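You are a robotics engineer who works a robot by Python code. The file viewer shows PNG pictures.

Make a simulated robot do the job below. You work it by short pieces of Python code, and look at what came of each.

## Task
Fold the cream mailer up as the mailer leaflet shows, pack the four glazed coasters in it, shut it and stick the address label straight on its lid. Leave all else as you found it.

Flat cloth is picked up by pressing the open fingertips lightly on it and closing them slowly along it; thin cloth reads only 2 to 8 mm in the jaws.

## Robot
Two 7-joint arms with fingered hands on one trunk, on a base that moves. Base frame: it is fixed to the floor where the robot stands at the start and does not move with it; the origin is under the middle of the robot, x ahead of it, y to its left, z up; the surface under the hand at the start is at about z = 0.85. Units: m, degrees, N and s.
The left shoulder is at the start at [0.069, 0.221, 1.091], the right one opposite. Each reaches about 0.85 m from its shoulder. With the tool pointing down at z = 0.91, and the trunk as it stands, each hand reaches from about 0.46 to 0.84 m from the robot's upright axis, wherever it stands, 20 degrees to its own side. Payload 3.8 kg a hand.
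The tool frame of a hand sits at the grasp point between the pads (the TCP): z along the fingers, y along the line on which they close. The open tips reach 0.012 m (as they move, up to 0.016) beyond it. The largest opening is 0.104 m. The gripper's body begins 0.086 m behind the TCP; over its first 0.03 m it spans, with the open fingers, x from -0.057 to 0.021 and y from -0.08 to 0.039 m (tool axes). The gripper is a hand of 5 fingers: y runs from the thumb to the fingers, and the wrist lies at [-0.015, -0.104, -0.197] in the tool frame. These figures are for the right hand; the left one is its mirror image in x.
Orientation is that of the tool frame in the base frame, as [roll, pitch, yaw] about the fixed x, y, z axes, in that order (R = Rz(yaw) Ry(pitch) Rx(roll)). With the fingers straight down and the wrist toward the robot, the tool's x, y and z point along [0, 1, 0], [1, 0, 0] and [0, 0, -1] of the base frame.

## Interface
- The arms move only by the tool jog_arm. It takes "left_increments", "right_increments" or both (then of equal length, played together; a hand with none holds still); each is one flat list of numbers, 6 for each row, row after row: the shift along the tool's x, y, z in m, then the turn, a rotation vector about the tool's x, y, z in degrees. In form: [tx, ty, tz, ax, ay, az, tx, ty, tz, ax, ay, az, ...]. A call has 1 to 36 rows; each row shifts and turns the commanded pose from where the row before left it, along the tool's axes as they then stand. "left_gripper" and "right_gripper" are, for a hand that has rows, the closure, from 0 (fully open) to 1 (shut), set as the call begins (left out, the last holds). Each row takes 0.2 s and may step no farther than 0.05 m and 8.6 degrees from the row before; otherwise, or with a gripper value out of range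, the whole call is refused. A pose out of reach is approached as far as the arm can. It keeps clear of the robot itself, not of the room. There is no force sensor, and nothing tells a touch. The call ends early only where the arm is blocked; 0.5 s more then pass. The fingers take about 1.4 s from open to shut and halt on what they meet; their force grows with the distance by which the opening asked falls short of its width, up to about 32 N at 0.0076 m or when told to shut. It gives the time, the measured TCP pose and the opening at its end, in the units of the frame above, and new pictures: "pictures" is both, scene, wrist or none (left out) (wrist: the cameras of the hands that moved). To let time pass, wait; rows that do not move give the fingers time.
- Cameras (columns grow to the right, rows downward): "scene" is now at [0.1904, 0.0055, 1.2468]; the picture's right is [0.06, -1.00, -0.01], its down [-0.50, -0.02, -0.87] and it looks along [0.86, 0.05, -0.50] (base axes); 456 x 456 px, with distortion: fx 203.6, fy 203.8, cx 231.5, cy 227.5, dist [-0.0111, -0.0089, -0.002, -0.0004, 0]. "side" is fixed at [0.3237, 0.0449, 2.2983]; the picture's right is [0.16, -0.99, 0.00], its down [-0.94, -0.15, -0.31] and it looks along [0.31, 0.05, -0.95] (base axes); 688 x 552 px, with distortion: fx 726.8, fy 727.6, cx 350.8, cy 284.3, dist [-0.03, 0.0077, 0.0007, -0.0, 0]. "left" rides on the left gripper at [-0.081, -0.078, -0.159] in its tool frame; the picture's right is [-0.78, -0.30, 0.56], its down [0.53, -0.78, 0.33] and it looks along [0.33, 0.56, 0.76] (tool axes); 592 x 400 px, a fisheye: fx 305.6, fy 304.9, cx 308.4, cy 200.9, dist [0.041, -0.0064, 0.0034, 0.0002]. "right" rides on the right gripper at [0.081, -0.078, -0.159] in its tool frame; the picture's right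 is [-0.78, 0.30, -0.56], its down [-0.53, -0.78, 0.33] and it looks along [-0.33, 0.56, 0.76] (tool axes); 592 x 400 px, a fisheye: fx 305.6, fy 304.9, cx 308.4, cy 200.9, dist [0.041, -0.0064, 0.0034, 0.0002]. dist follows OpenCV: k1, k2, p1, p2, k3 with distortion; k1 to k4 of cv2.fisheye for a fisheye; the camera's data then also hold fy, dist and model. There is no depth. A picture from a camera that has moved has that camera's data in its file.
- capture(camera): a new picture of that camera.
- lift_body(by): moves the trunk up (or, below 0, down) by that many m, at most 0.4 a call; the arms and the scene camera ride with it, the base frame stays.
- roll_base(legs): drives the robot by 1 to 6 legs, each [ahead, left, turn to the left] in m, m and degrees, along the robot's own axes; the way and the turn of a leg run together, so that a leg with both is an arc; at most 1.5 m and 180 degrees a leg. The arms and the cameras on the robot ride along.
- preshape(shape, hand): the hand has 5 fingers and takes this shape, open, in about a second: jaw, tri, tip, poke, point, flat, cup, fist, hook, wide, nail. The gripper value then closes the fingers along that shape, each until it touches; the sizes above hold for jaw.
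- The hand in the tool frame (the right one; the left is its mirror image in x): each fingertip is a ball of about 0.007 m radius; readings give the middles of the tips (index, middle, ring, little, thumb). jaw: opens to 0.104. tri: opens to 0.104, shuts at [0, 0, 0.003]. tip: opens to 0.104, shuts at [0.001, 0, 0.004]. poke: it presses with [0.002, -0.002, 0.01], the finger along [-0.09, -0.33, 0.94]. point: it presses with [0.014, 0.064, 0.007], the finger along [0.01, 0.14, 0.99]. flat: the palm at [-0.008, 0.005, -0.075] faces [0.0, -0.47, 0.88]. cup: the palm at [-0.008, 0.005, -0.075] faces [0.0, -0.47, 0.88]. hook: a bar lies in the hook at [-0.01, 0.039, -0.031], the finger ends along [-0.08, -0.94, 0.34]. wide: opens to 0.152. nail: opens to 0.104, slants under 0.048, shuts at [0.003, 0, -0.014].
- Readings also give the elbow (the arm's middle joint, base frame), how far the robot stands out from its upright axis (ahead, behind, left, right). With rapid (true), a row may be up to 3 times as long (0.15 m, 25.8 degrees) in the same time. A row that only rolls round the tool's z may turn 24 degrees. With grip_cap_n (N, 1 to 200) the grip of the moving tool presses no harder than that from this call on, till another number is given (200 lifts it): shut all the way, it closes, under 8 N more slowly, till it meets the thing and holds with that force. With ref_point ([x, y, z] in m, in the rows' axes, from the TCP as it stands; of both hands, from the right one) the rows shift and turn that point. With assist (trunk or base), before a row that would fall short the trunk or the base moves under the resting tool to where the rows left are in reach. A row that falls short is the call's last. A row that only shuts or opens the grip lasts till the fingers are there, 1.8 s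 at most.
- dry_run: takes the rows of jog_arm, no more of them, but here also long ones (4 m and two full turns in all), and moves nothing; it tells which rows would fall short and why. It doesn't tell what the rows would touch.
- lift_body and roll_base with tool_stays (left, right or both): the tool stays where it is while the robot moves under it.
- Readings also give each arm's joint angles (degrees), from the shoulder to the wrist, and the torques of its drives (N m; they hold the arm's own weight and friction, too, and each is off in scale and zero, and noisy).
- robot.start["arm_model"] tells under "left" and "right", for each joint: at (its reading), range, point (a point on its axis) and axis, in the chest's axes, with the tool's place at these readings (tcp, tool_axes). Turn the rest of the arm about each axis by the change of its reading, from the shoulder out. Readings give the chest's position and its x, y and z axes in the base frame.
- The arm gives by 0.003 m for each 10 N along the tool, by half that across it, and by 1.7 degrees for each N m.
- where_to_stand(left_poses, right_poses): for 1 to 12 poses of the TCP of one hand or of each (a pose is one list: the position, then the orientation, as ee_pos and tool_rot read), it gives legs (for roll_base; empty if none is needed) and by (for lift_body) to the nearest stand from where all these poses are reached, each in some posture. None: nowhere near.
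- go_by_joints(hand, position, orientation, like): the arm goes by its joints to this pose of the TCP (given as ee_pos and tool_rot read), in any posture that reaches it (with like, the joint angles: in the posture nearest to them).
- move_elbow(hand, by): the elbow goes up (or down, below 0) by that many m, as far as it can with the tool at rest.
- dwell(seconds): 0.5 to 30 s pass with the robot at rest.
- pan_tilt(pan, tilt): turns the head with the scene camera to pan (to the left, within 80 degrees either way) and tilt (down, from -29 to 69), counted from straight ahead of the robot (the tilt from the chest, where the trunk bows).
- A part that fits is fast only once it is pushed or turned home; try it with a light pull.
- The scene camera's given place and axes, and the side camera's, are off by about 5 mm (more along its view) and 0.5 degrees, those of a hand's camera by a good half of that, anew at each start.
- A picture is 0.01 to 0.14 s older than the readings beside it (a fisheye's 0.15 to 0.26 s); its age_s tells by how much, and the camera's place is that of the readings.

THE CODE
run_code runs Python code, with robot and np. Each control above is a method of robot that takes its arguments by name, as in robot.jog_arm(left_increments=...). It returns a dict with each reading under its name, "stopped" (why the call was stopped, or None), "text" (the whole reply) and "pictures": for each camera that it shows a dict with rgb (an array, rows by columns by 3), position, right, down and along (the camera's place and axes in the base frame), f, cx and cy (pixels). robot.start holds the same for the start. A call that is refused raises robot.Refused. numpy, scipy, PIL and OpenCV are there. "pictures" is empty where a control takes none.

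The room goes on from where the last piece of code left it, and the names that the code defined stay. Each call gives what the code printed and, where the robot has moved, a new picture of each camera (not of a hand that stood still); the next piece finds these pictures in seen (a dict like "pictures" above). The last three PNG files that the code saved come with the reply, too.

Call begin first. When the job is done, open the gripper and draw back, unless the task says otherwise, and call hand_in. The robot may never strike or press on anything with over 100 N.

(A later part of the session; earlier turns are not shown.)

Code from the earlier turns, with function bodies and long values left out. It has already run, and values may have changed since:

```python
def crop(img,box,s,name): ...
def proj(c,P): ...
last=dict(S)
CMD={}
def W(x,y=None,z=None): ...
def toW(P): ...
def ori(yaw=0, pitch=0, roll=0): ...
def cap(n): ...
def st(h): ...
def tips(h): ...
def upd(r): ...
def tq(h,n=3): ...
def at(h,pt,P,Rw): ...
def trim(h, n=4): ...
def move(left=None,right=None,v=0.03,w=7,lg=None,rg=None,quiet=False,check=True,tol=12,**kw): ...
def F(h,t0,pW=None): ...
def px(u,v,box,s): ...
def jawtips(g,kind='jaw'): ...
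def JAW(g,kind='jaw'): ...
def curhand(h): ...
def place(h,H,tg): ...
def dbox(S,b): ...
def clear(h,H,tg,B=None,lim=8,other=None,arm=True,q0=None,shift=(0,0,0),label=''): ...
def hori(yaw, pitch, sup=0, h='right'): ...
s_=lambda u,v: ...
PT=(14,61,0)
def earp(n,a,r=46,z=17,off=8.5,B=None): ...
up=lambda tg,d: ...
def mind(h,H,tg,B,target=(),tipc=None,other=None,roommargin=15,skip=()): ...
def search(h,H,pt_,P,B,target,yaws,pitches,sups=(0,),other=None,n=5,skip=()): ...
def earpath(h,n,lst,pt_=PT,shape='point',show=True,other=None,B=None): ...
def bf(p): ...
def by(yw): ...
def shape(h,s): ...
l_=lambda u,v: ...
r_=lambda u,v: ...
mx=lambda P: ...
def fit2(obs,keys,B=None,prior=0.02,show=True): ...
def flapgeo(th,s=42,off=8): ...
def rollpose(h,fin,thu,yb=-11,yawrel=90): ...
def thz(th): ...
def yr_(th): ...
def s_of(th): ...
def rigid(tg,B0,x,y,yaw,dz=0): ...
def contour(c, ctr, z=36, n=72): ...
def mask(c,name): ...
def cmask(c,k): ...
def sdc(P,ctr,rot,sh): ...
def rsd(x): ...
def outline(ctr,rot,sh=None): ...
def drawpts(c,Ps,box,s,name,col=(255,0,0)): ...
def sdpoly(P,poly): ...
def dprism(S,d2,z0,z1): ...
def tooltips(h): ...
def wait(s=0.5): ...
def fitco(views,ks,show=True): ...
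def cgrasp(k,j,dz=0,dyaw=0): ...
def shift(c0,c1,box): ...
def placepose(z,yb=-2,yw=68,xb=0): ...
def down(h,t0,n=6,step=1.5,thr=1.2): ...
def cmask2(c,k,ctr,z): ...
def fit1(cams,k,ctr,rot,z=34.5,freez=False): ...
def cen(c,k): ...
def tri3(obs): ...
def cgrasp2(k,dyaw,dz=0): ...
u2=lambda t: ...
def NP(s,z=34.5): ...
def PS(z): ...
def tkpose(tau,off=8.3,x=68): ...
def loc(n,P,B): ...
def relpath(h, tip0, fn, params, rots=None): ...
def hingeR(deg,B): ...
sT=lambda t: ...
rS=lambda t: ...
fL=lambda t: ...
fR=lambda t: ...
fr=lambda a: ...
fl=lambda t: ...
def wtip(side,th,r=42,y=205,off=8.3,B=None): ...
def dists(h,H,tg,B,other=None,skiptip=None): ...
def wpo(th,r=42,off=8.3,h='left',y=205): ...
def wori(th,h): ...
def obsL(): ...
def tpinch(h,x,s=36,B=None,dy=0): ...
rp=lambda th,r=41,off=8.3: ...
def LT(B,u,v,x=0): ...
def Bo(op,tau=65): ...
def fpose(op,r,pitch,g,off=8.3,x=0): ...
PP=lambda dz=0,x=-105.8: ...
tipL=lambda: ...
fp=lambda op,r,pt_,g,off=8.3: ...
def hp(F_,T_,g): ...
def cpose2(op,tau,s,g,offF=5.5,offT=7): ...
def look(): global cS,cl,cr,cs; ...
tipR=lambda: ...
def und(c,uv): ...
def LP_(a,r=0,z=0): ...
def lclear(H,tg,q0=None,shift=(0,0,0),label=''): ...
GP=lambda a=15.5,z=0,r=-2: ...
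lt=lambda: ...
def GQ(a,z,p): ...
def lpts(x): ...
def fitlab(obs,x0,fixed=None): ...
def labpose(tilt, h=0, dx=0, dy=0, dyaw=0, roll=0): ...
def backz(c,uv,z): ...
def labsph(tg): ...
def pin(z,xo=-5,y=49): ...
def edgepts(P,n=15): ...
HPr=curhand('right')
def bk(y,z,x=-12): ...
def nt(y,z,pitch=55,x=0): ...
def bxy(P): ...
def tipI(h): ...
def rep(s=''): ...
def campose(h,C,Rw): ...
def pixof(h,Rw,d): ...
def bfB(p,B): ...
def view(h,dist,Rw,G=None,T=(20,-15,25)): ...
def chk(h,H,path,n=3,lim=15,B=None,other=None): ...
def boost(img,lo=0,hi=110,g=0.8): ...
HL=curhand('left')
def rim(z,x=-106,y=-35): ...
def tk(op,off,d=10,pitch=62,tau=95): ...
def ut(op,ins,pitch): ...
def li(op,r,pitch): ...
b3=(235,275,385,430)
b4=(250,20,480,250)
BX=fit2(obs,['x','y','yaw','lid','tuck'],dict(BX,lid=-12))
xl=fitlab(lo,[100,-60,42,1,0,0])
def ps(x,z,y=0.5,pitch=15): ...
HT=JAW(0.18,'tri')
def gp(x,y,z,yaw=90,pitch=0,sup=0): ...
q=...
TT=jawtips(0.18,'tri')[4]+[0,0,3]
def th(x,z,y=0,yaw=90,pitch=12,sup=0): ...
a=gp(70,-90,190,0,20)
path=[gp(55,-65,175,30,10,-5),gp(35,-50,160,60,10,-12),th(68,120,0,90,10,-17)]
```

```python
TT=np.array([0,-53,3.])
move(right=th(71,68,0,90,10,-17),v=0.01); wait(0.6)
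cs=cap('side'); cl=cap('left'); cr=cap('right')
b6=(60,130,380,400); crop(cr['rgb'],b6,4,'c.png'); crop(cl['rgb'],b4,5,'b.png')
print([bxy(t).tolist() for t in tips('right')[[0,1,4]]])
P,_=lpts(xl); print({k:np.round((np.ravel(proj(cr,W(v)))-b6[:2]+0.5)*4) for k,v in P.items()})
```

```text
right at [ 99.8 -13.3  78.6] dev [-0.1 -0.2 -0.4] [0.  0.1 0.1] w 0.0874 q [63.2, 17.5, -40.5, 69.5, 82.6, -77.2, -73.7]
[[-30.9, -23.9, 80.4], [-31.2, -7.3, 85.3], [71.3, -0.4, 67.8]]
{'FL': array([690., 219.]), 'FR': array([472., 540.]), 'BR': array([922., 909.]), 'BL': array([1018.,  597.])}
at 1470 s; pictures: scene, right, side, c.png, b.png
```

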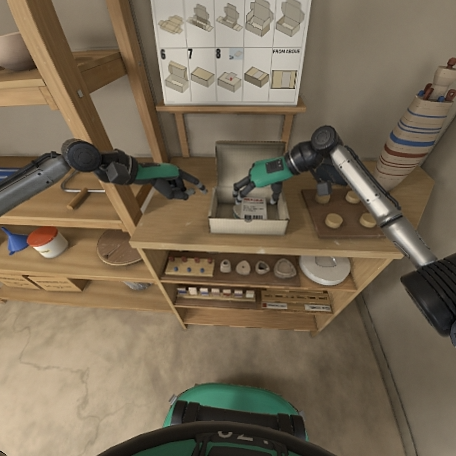

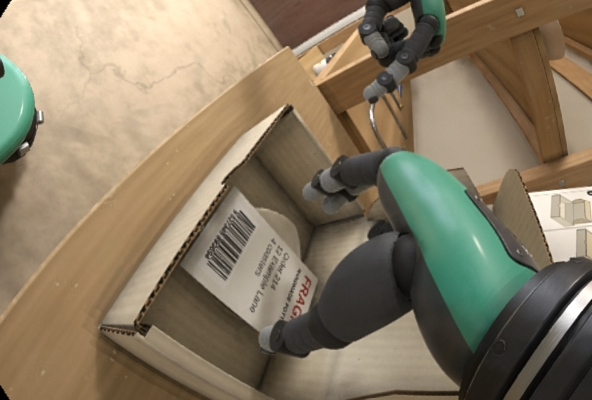

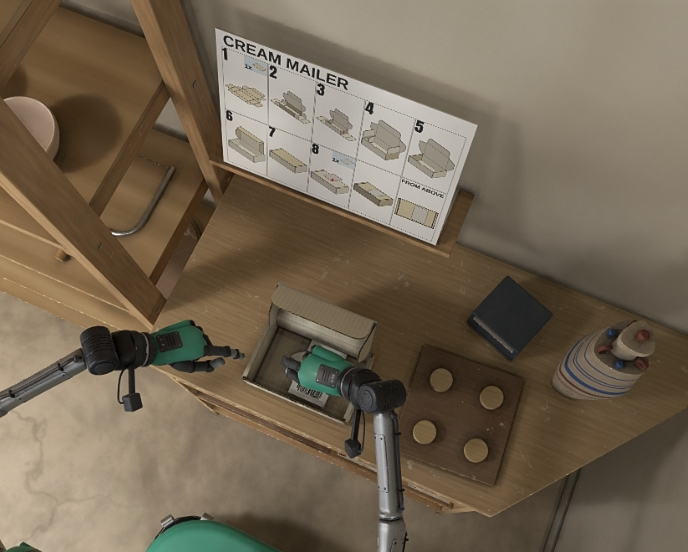

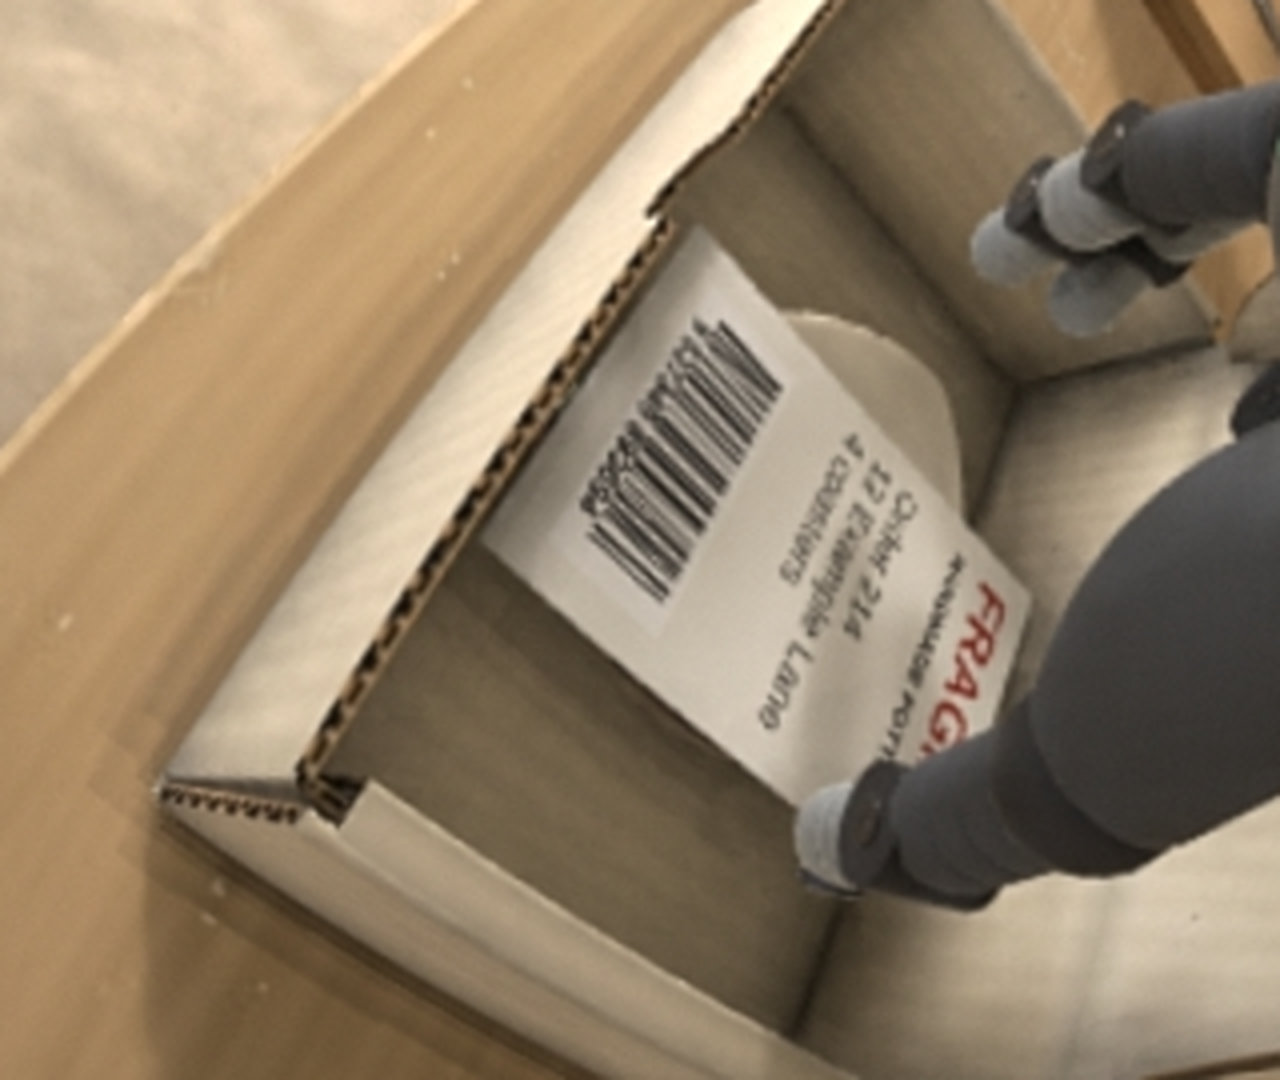

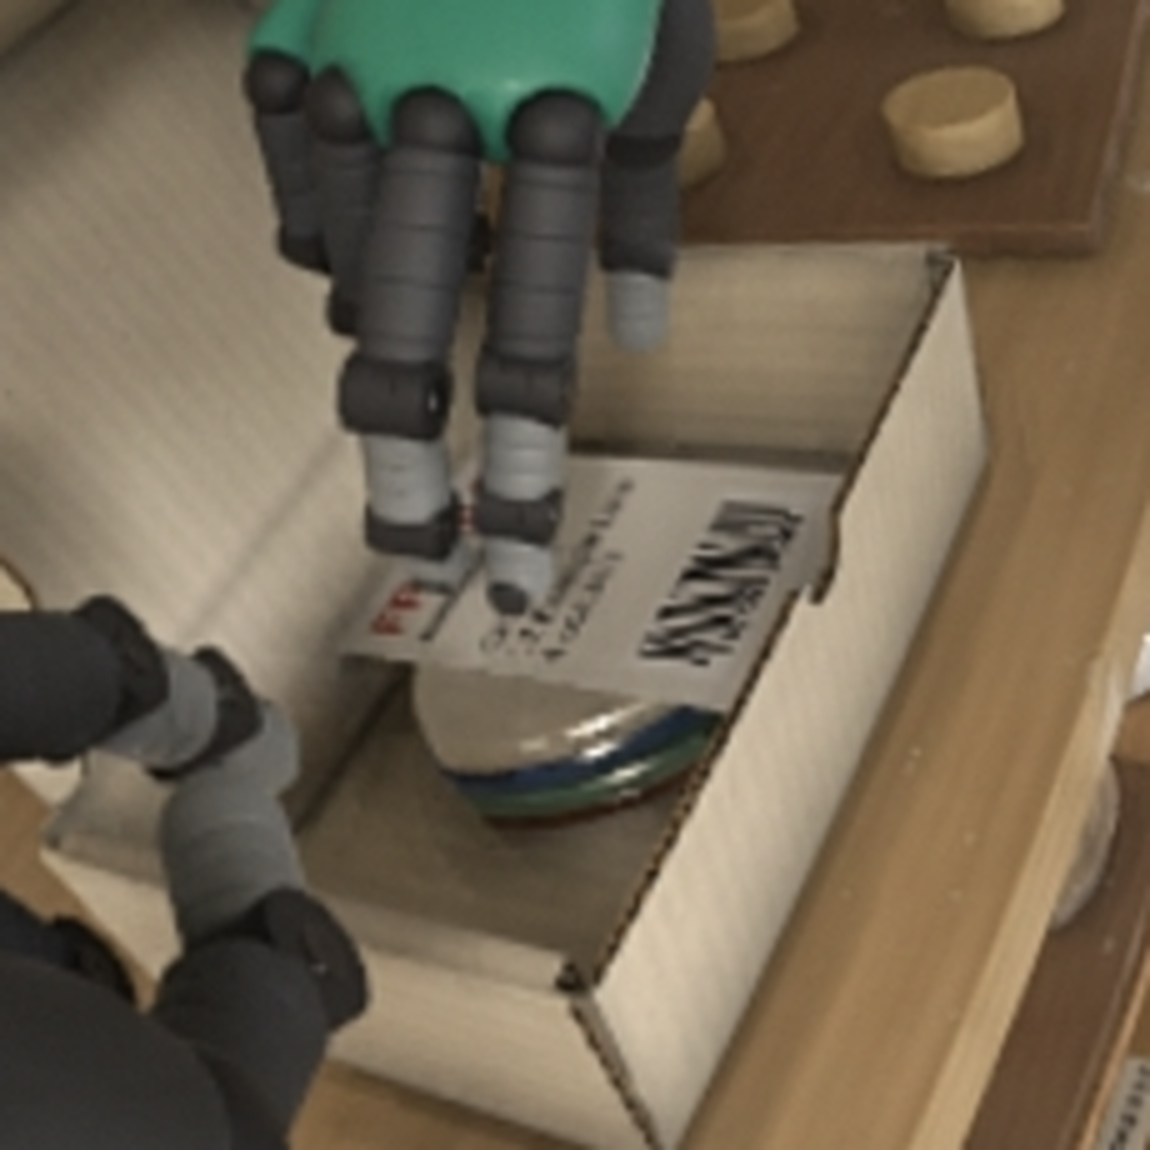

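```python
move(right=th(71,36,0.5,90,10,-17),v=0.006); wait(0.5); t0R=tq('right',2)
move(right=th(59,36,0.5,90,10,-17),v=0.002); wait(0.6)
print(F('right',t0R,tips('right')[4]),[bxy(t).tolist() for t in tips('right')[[0,1,4]]])
cs=cap('side'); cl=cap('left'); cr=cap('right')
crop(cr['rgb'],(100,100,420,390),4,'c.png'); crop(cl['rgb'],b4,5,'b.png')
```

```text
right at [100.  -10.5  47.5] dev [0.2 2.  0.5] [0.  0.1 0.1] w 0.0874 q [60.9, 16.9, -40.8, 67.3, 82.0, -75.0, -77.0]
right at [ 87.  -12.3  46.4] dev [-0.8  0.8 -0.6] [0.  0.1 0.1] w 0.0874 q [60.9, 15.8, -41.4, 67.3, 81.1, -74.3, -76.2]
[ 0.8 -0.3  1.1] [[-44.1, -22.2, 47.7], [-44.4, -5.5, 52.6], [58.1, 1.4, 35.1]]
at 1476 s; pictures: scene, right, side, c.png, b.png
```

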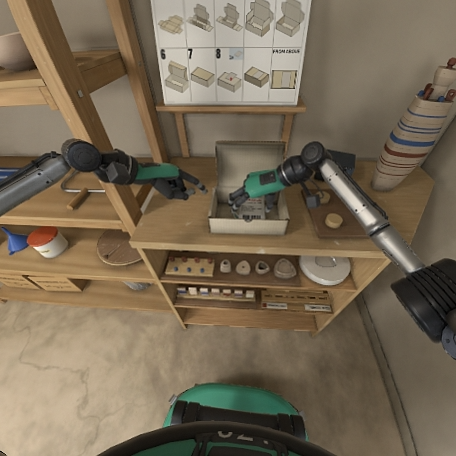

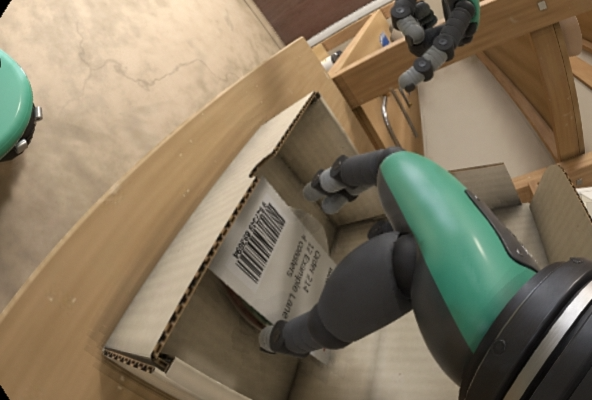

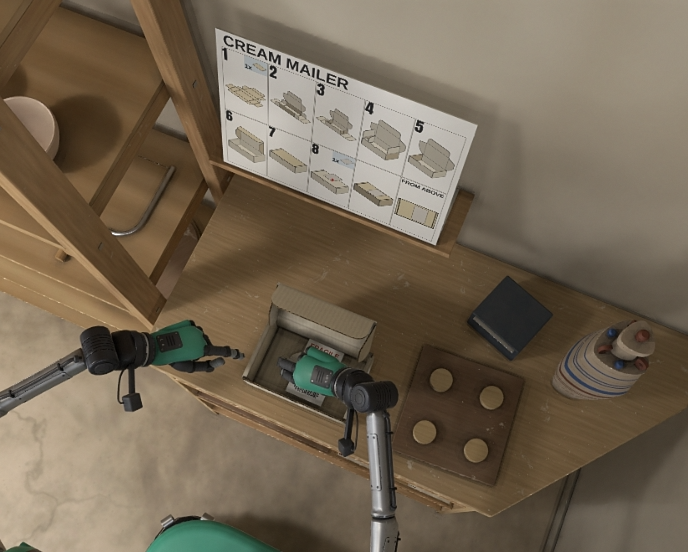

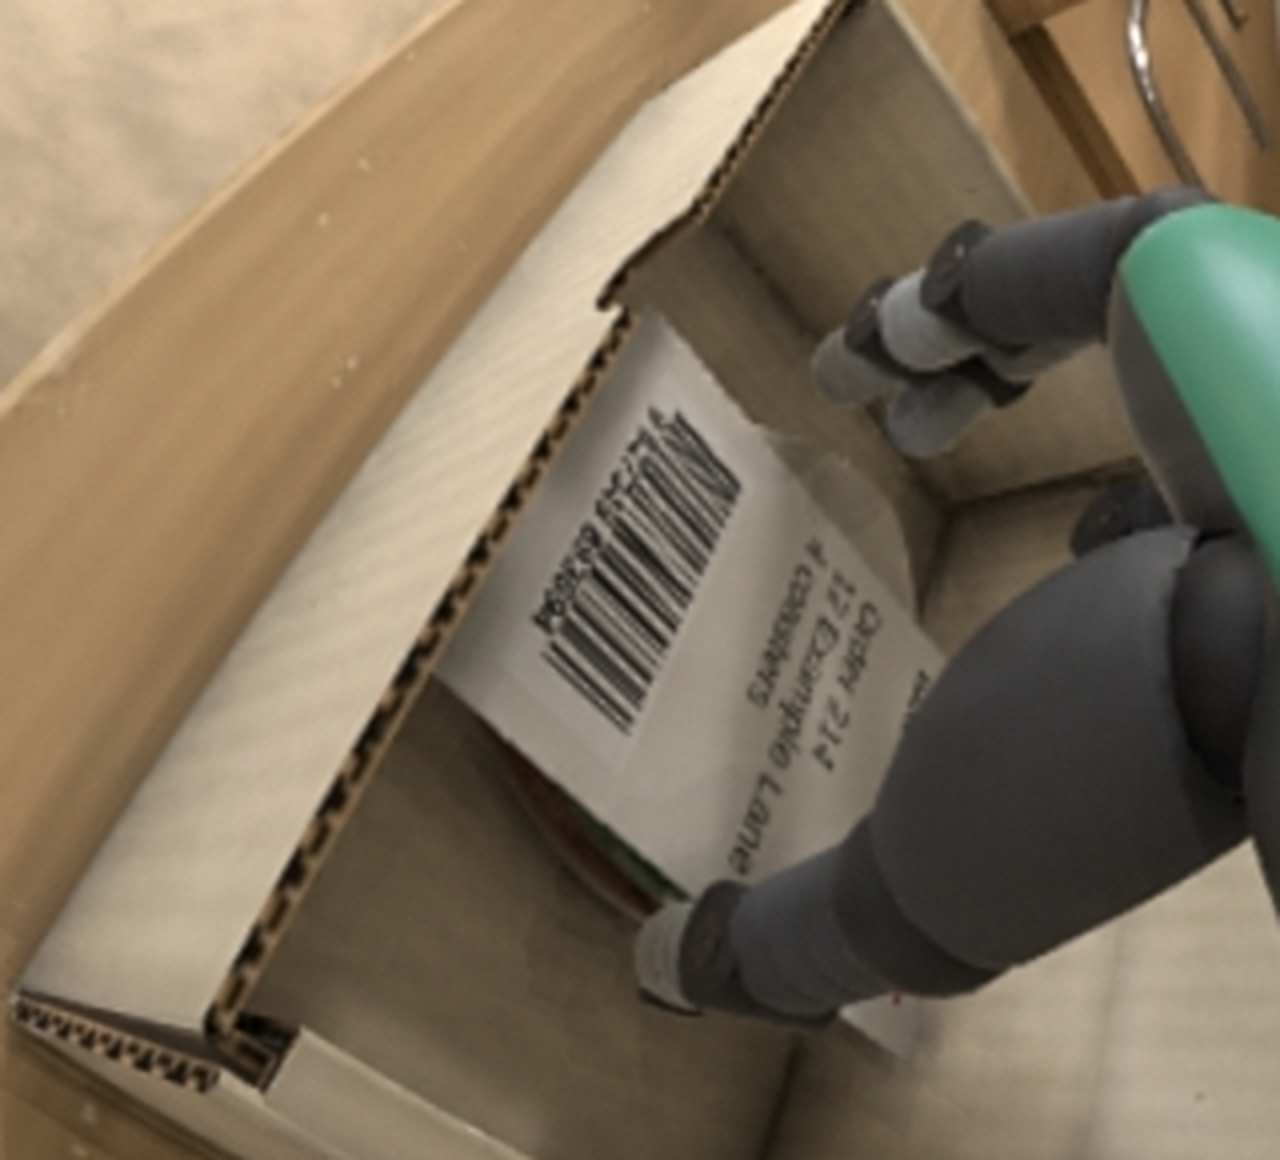

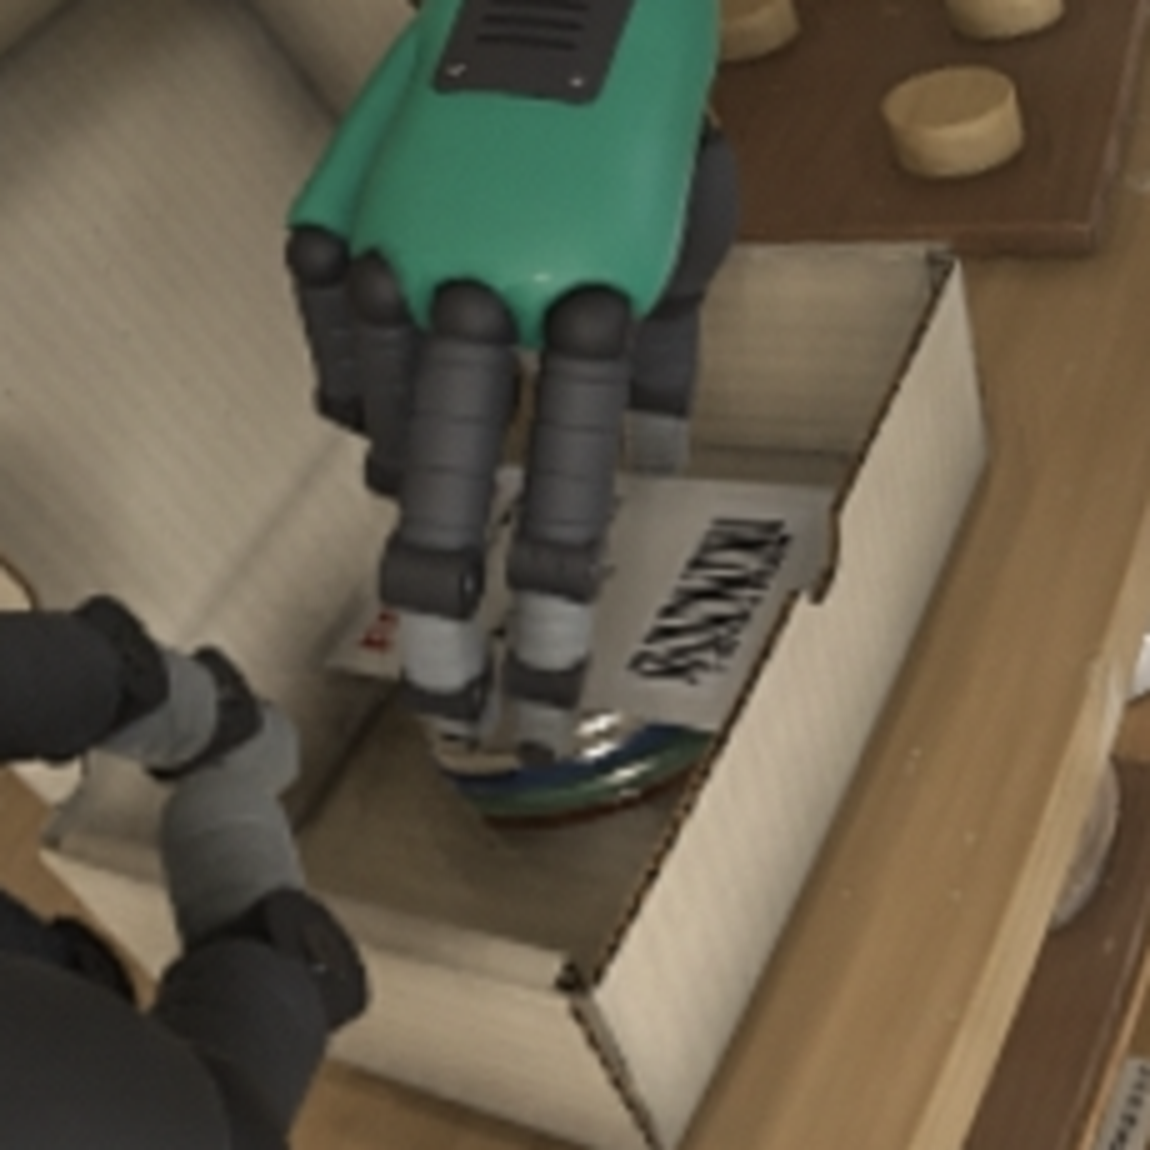

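```python
move(right=th(50,36,0.5,90,10,-17),v=0.002); wait(0.5)
move(right=[th(56,36,0.5,90,10,-17),th(58,75,-15,90,10,-17),gp(6,-38,90,90,0,-8)],v=0.008,w=4); wait(0.6)
cs=cap('side'); cl=cap('left'); cr=cap('right')
crop(cr['rgb'],(100,100,420,390),4,'c.png'); crop(cl['rgb'],b4,5,'b.png'); crop(cs['rgb'],b3,7,'a.png')
```

```text
right at [ 78.8 -13.9  47.7] dev [-0.  -0.5  0.7] [0.  0.1 0.1] w 0.0873 q [61.4, 14.6, -41.8, 66.7, 80.6, -73.9, -75.5]
right at [ 85.2 -44.4  96.6] dev [-2.3 -0.1  0.6] [-0.3  0.   0.1] w 0.0873 q [69.0, 15.7, -46.5, 72.2, 78.4, -84.8, -56.6]
at 1481 s; pictures: scene, right, side, c.png, b.png, a.png
```

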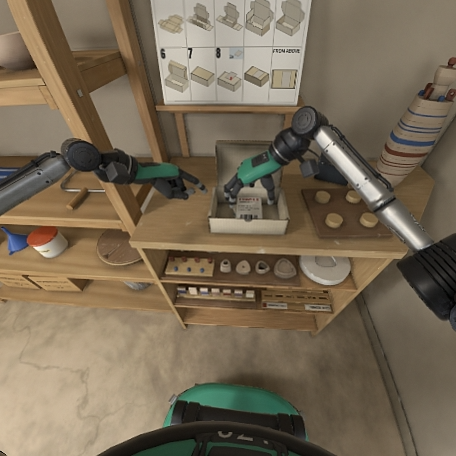

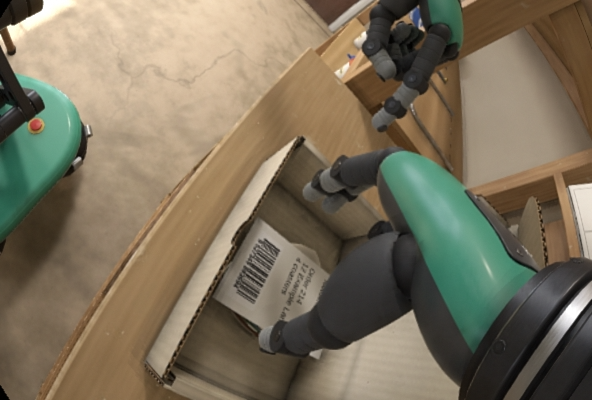

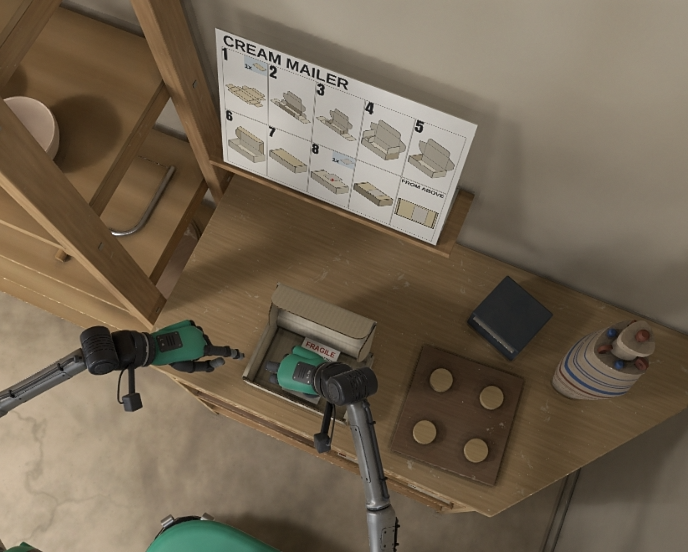

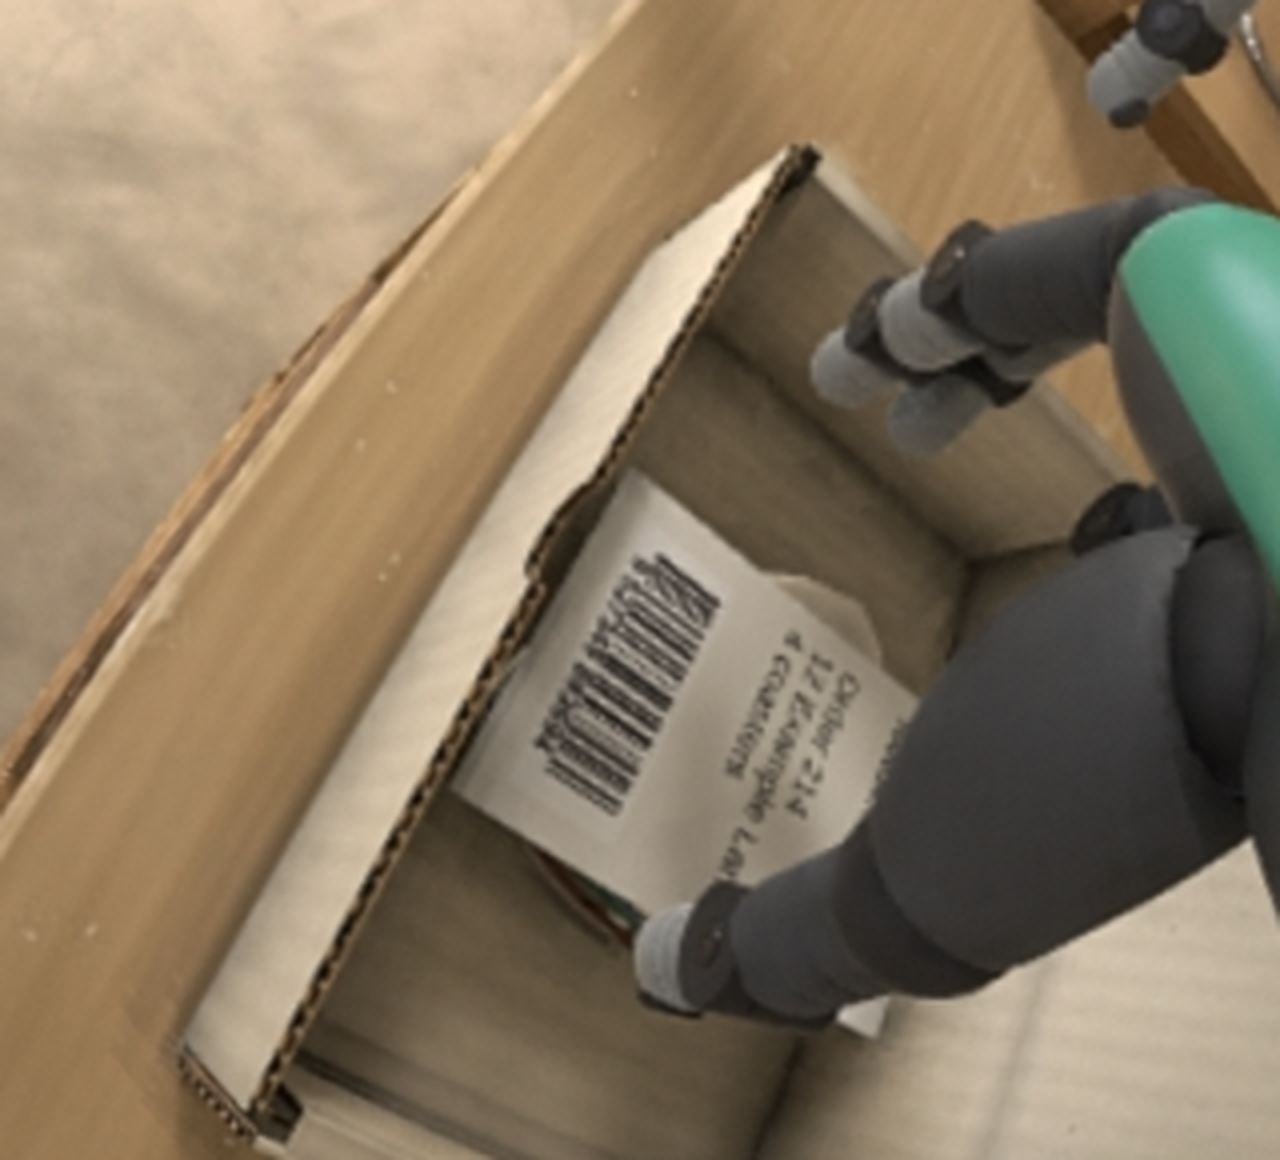

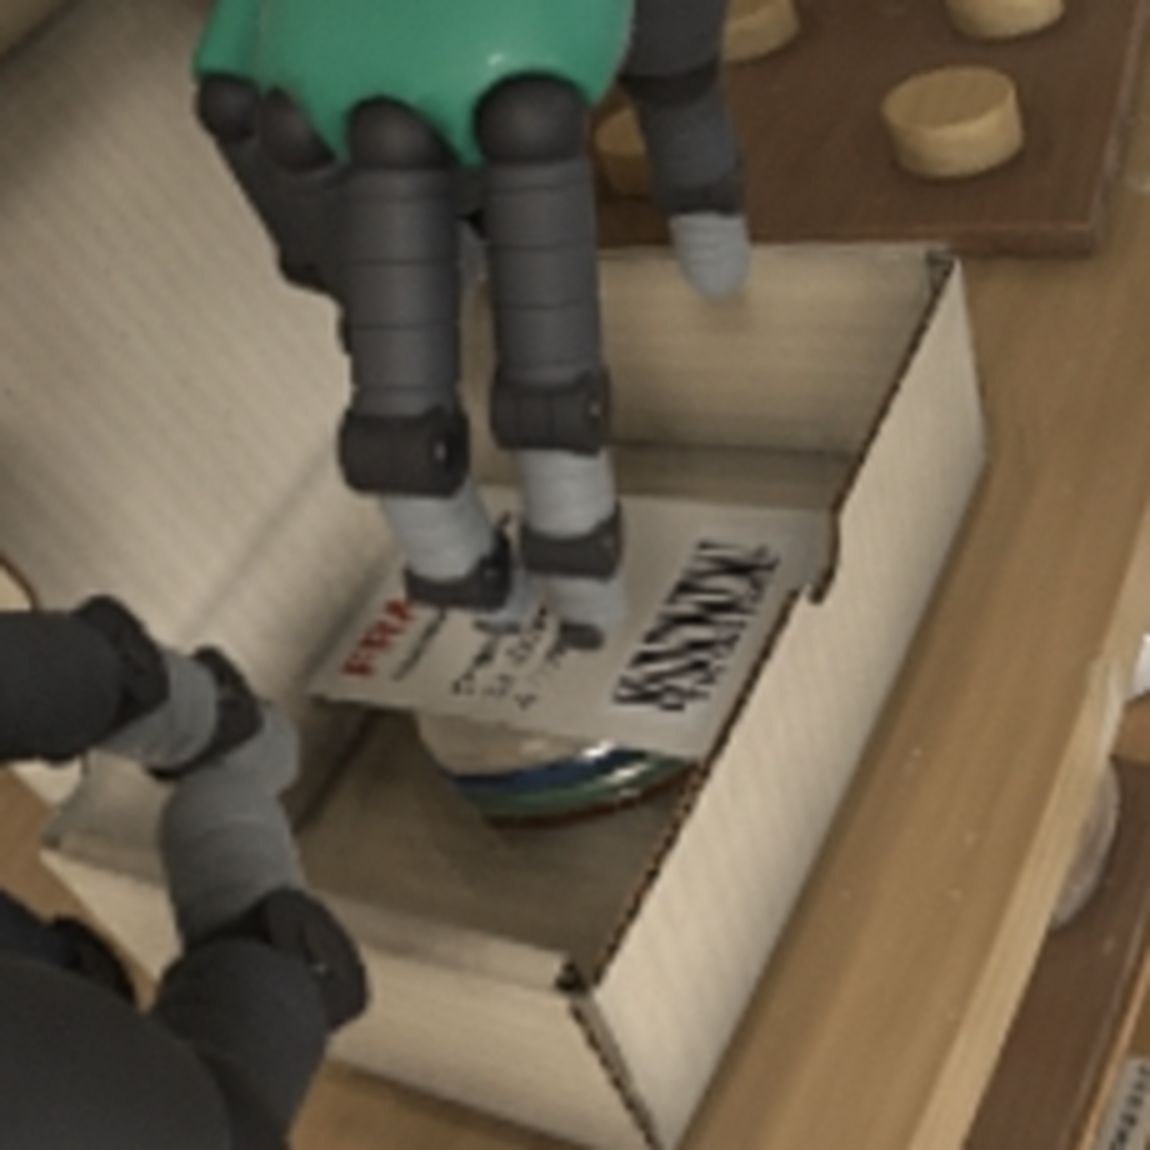

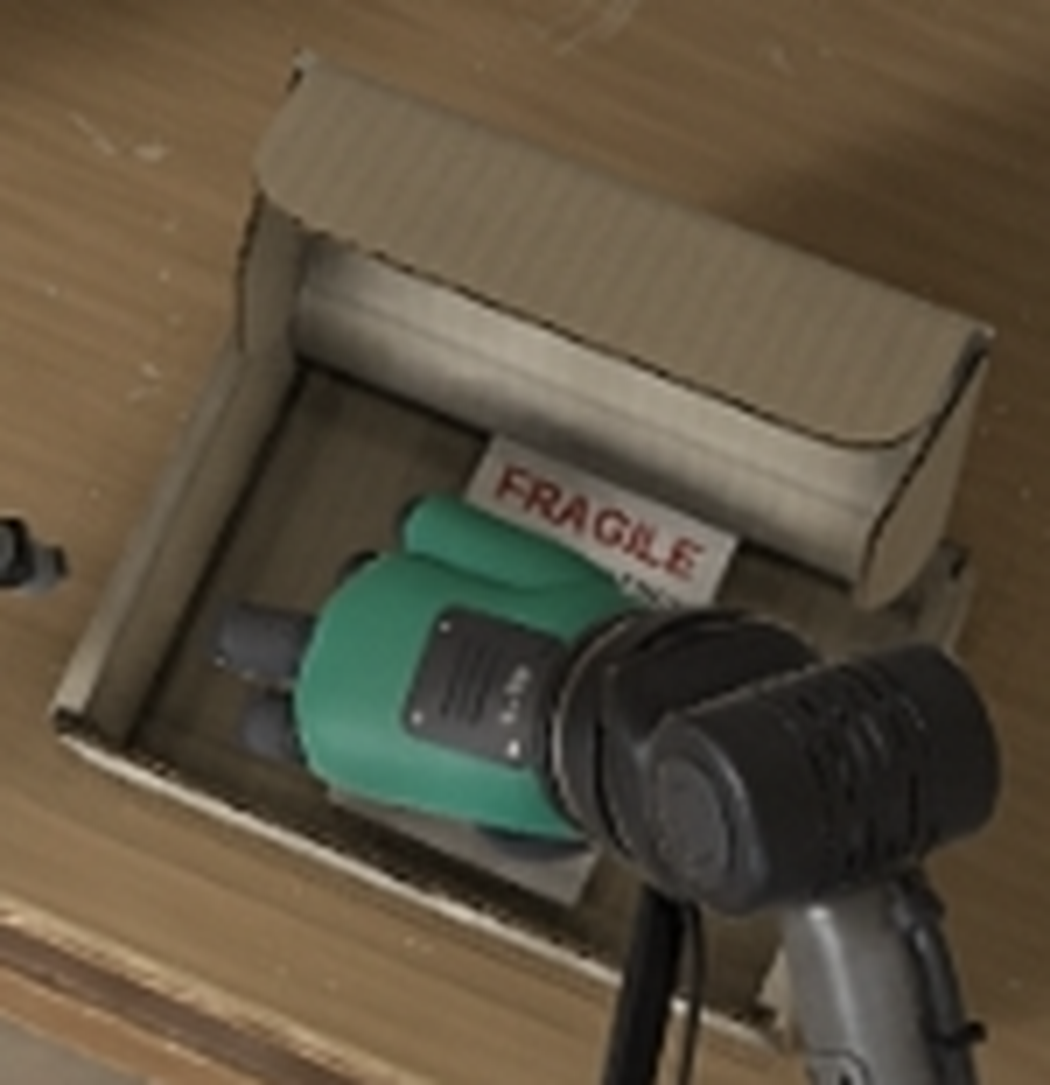

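```python
b7=(100,100,420,390)
lo=[(cs,'FL',px(325,795,b3,7)),(cs,'BL',px(497,433,b3,7)),(cs,'BR',px(740,537,b3,7)),(cs,'FR',px(575,905,b3,7)),
(cl,'BL',px(303,693,b4,5)),(cr,'FL',px(630,467,b7,4)),(cr,'FR',px(450,790,b7,4)),(cr,'BR',px(878,1038,b7,4))]
xl=fitlab(lo,[86,-60,38,2,0,0]); P,_=lpts(xl); PB={k:bxy(v) for k,v in P.items()}; print(PB)
def gq(x,y,z,yaw=90,pitch=0,sup=0): return at('right',(0,-0.8,3.5),bf((x,y,z)),hori(BX['yaw']+yaw,pitch,sup))
xc=(PB['FL'][0]+PB['FR'][0])/2*0.8+(PB['BL'][0]+PB['BR'][0])/2*0.2; yw=90+xl[3]-BX['yaw']; print(xc,yw)
HT=curhand('right')
chk('right',HT,[gq(xc,-34,70,yw),gq(xc,-34,37,yw)],2,lim=14)
move(right=gq(xc,-34,75,yw),v=0.008,w=4); trim('right'); move(right=gq(xc,-34,50,yw),v=0.006); wait(0.6)
print([bxy(t).tolist() for t in tips('right')[[0,1,4]]])
cs=cap('side'); cl=cap('left'); cr=cap('right')
crop(cr['rgb'],b7,4,'c.png'); crop(cl['rgb'],b4,5,'b.png')
```

```text
x,y,z,yaw,tilt,roll [ 86.1 -61.5  37.4   2.2   0.7  -1.6] [[-0.1, 0.2], [-0.4, -0.6], [-0.1, -0.9], [-0.1, -0.3], [0.3, -0.2], [-0.2, -0.3], [0.1, -0.0], [-0.3, 0.5]]
{'FL': array([-34.3, -55.6,  36.3]), 'FR': array([ 42.1, -56. ,  38.4]), 'BR': array([42.7, 59. , 36.9]), 'BL': array([-33.7,  59.3,  34.9])}
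4.020000000000002 89.70355519683686
 r [86, -42, 85] q[69, 14, -47, 68, 79, -85, -56] 
 r [84, -40, 74] q[70, 12, -47, 64, 79, -85, -55] 
 r [84, -40, 57] q[68, 12, -47, 63, 79, -84, -56] 
 r [84, -40, 40] q[67, 12, -48, 62, 78, -83, -57] 
right at [ 84.1 -39.8  79.1] dev [-0.4 -0.1  0.6] [-0.1 -0.3  0.2] w 0.0873 q [70.3, 12.4, -46.8, 63.7, 79.2, -86.0, -54.6]
right trim [-0.2  0.2  0.2] [ 0.  -0.3  0.2]
right at [ 83.5 -39.7  53.8] dev [-0.9 -0.   0.3] [-0.2  0.3 -0.2] w 0.0873 q [67.8, 12.4, -47.1, 63.0, 78.3, -83.6, -56.2]
[[-50.1, -43.3, 50.4], [-48.7, -26.0, 50.6], [55.2, -34.6, 50.9]]
at 1487 s; pictures: scene, right, side, c.png, b.png
```

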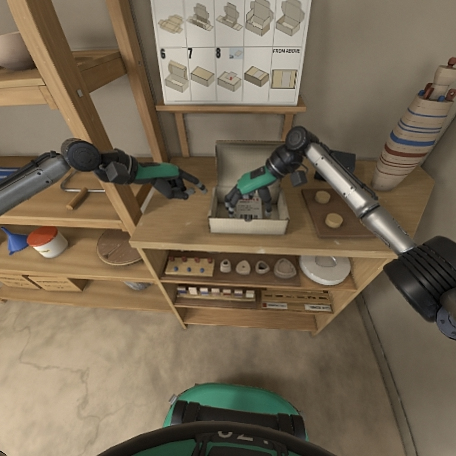

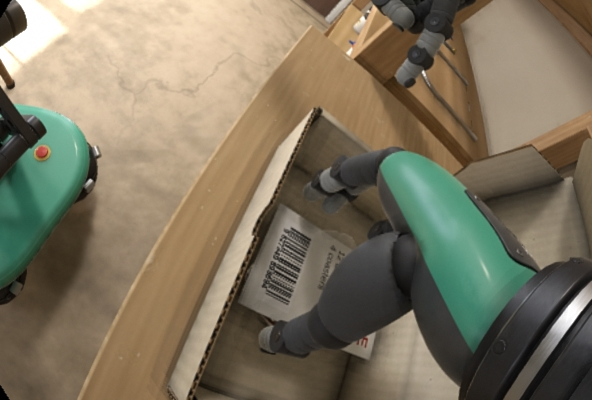

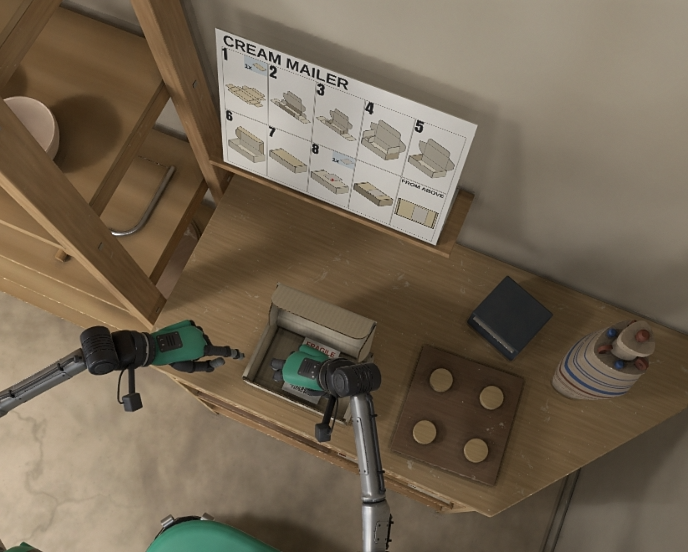

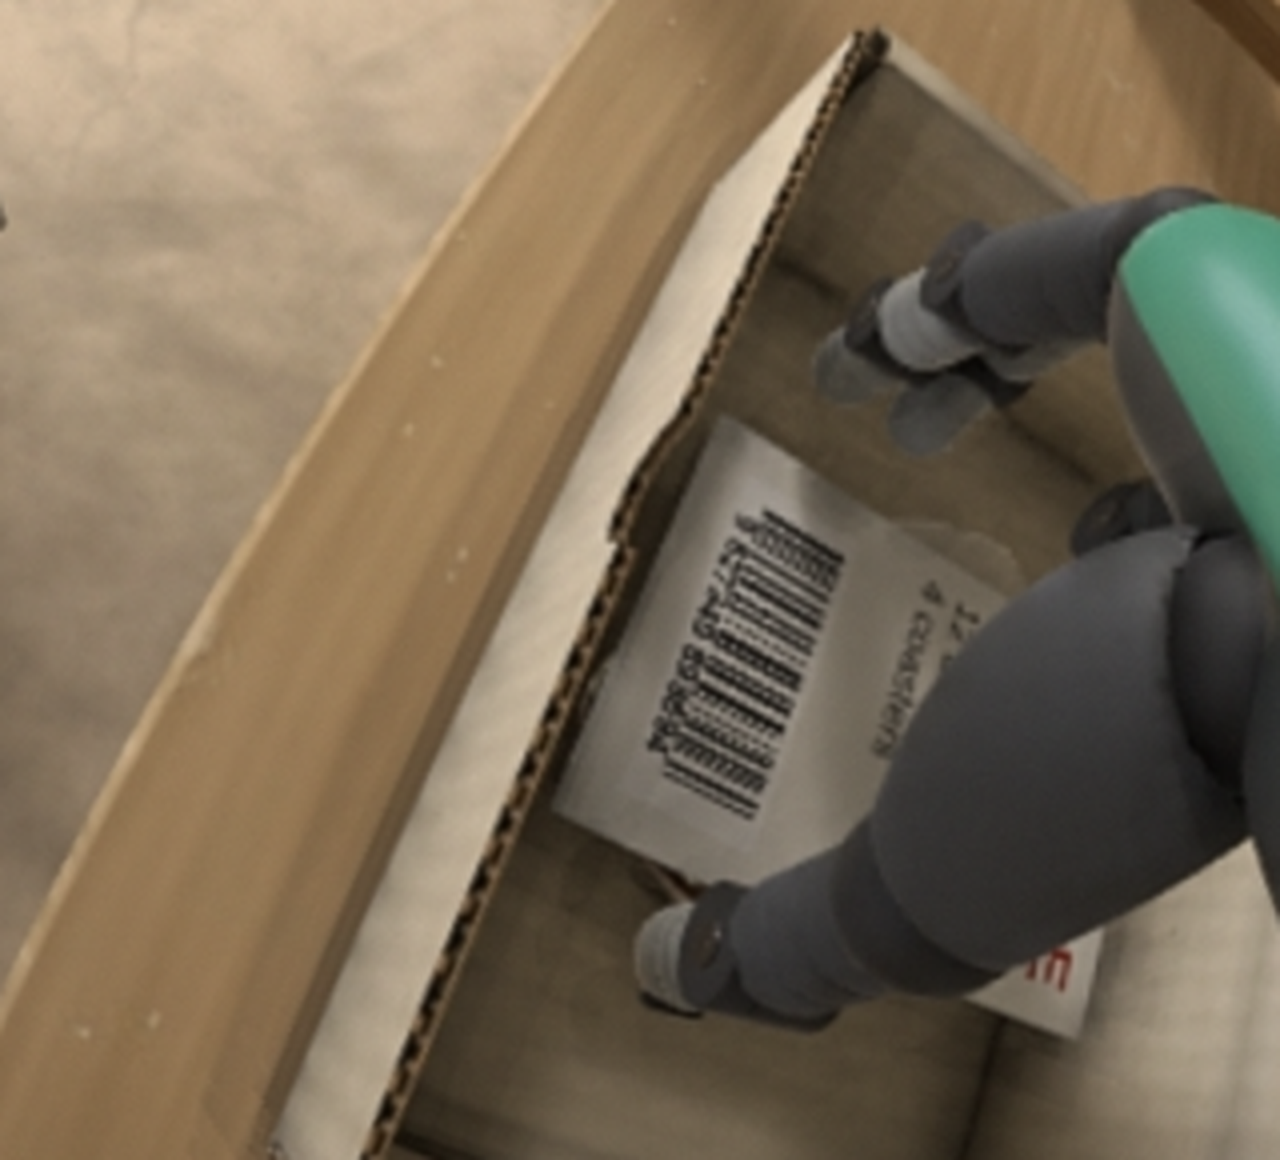

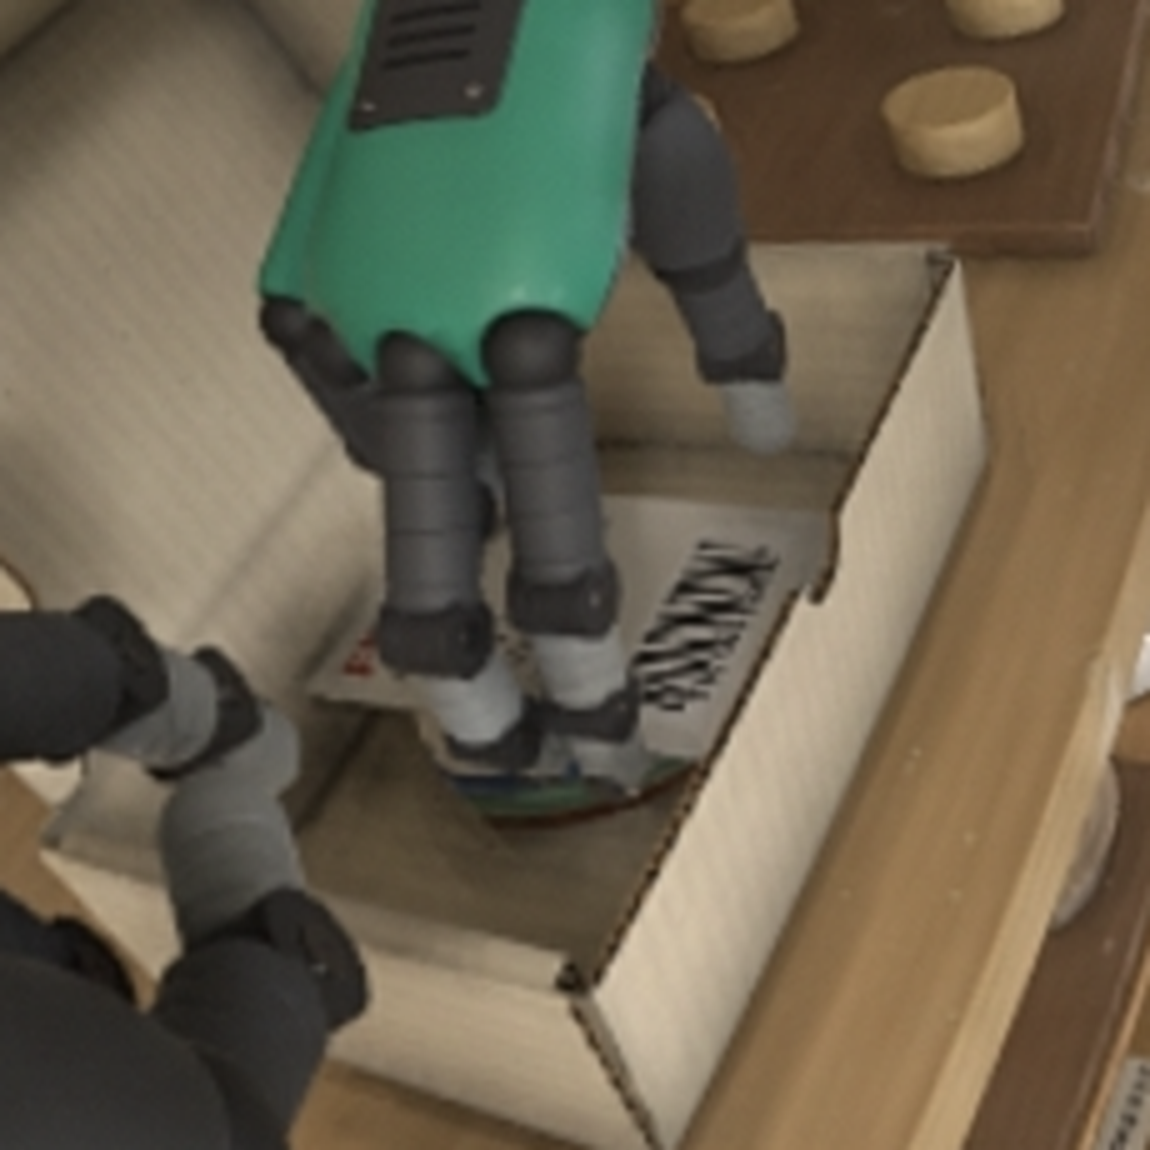

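```python
G0=gq(xc+0.5,-35,36.3,yw)
move(right=G0,v=0.003); wait(0.6)
print([bxy(t).tolist() for t in tips('right')[[0,1,4]]])
cr0=cap('right')
def grip(h,g,capn=None,n=3):
    a={h+'_increments':[0]*6*n,h+'_gripper':g}
    if capn: a['grip_cap_n']=capn
    upd(robot.jog_arm(**a)); wait(0.6); st(h); print(np.round(np.array(last[h+'_fingertips'])[[0,1,4]]*1000,1).tolist())
grip('right',0.21,3); grip('right',0.32,3,6)
cs=cap('side'); cl=cap('left'); cr=cap('right')
crop(cr0['rgb'],b7,3,'a.png'); crop(cr['rgb'],b7,4,'c.png'); crop(cl['rgb'],b4,5,'b.png')
```

```text
right at [ 84.5 -40.6  41. ] dev [-0.5  0.1  1.2] [-0.2  0.3 -0.2] w 0.0873 q [66.6, 12.4, -47.3, 62.9, 77.9, -82.5, -57.0]
[[-49.1, -44.2, 37.6], [-47.6, -26.9, 37.8], [56.2, -35.5, 38.1]]
right at [ 84.4 -40.5  41.3] dev [-0.6  0.2  1.5] [-0.2  0.3 -0.2] w 0.084 q [66.6, 12.4, -47.3, 62.9, 77.9, -82.6, -57.0]
[[8.9, 48.4, 4.1], [-9.6, 47.5, 4.1], [-0.9, -49.0, 3.2]]
right at [ 84.4 -40.5  41.5] dev [-0.6  0.2  1.7] [-0.2  0.3 -0.2] w 0.0723 q [66.6, 12.4, -47.3, 62.9, 77.9, -82.6, -57.0]
[[9.0, 44.6, 3.9], [-9.4, 43.1, 4.3], [-0.8, -44.3, 3.3]]
at 1493 s; pictures: scene, right, side, a.png, c.png, b.png
```

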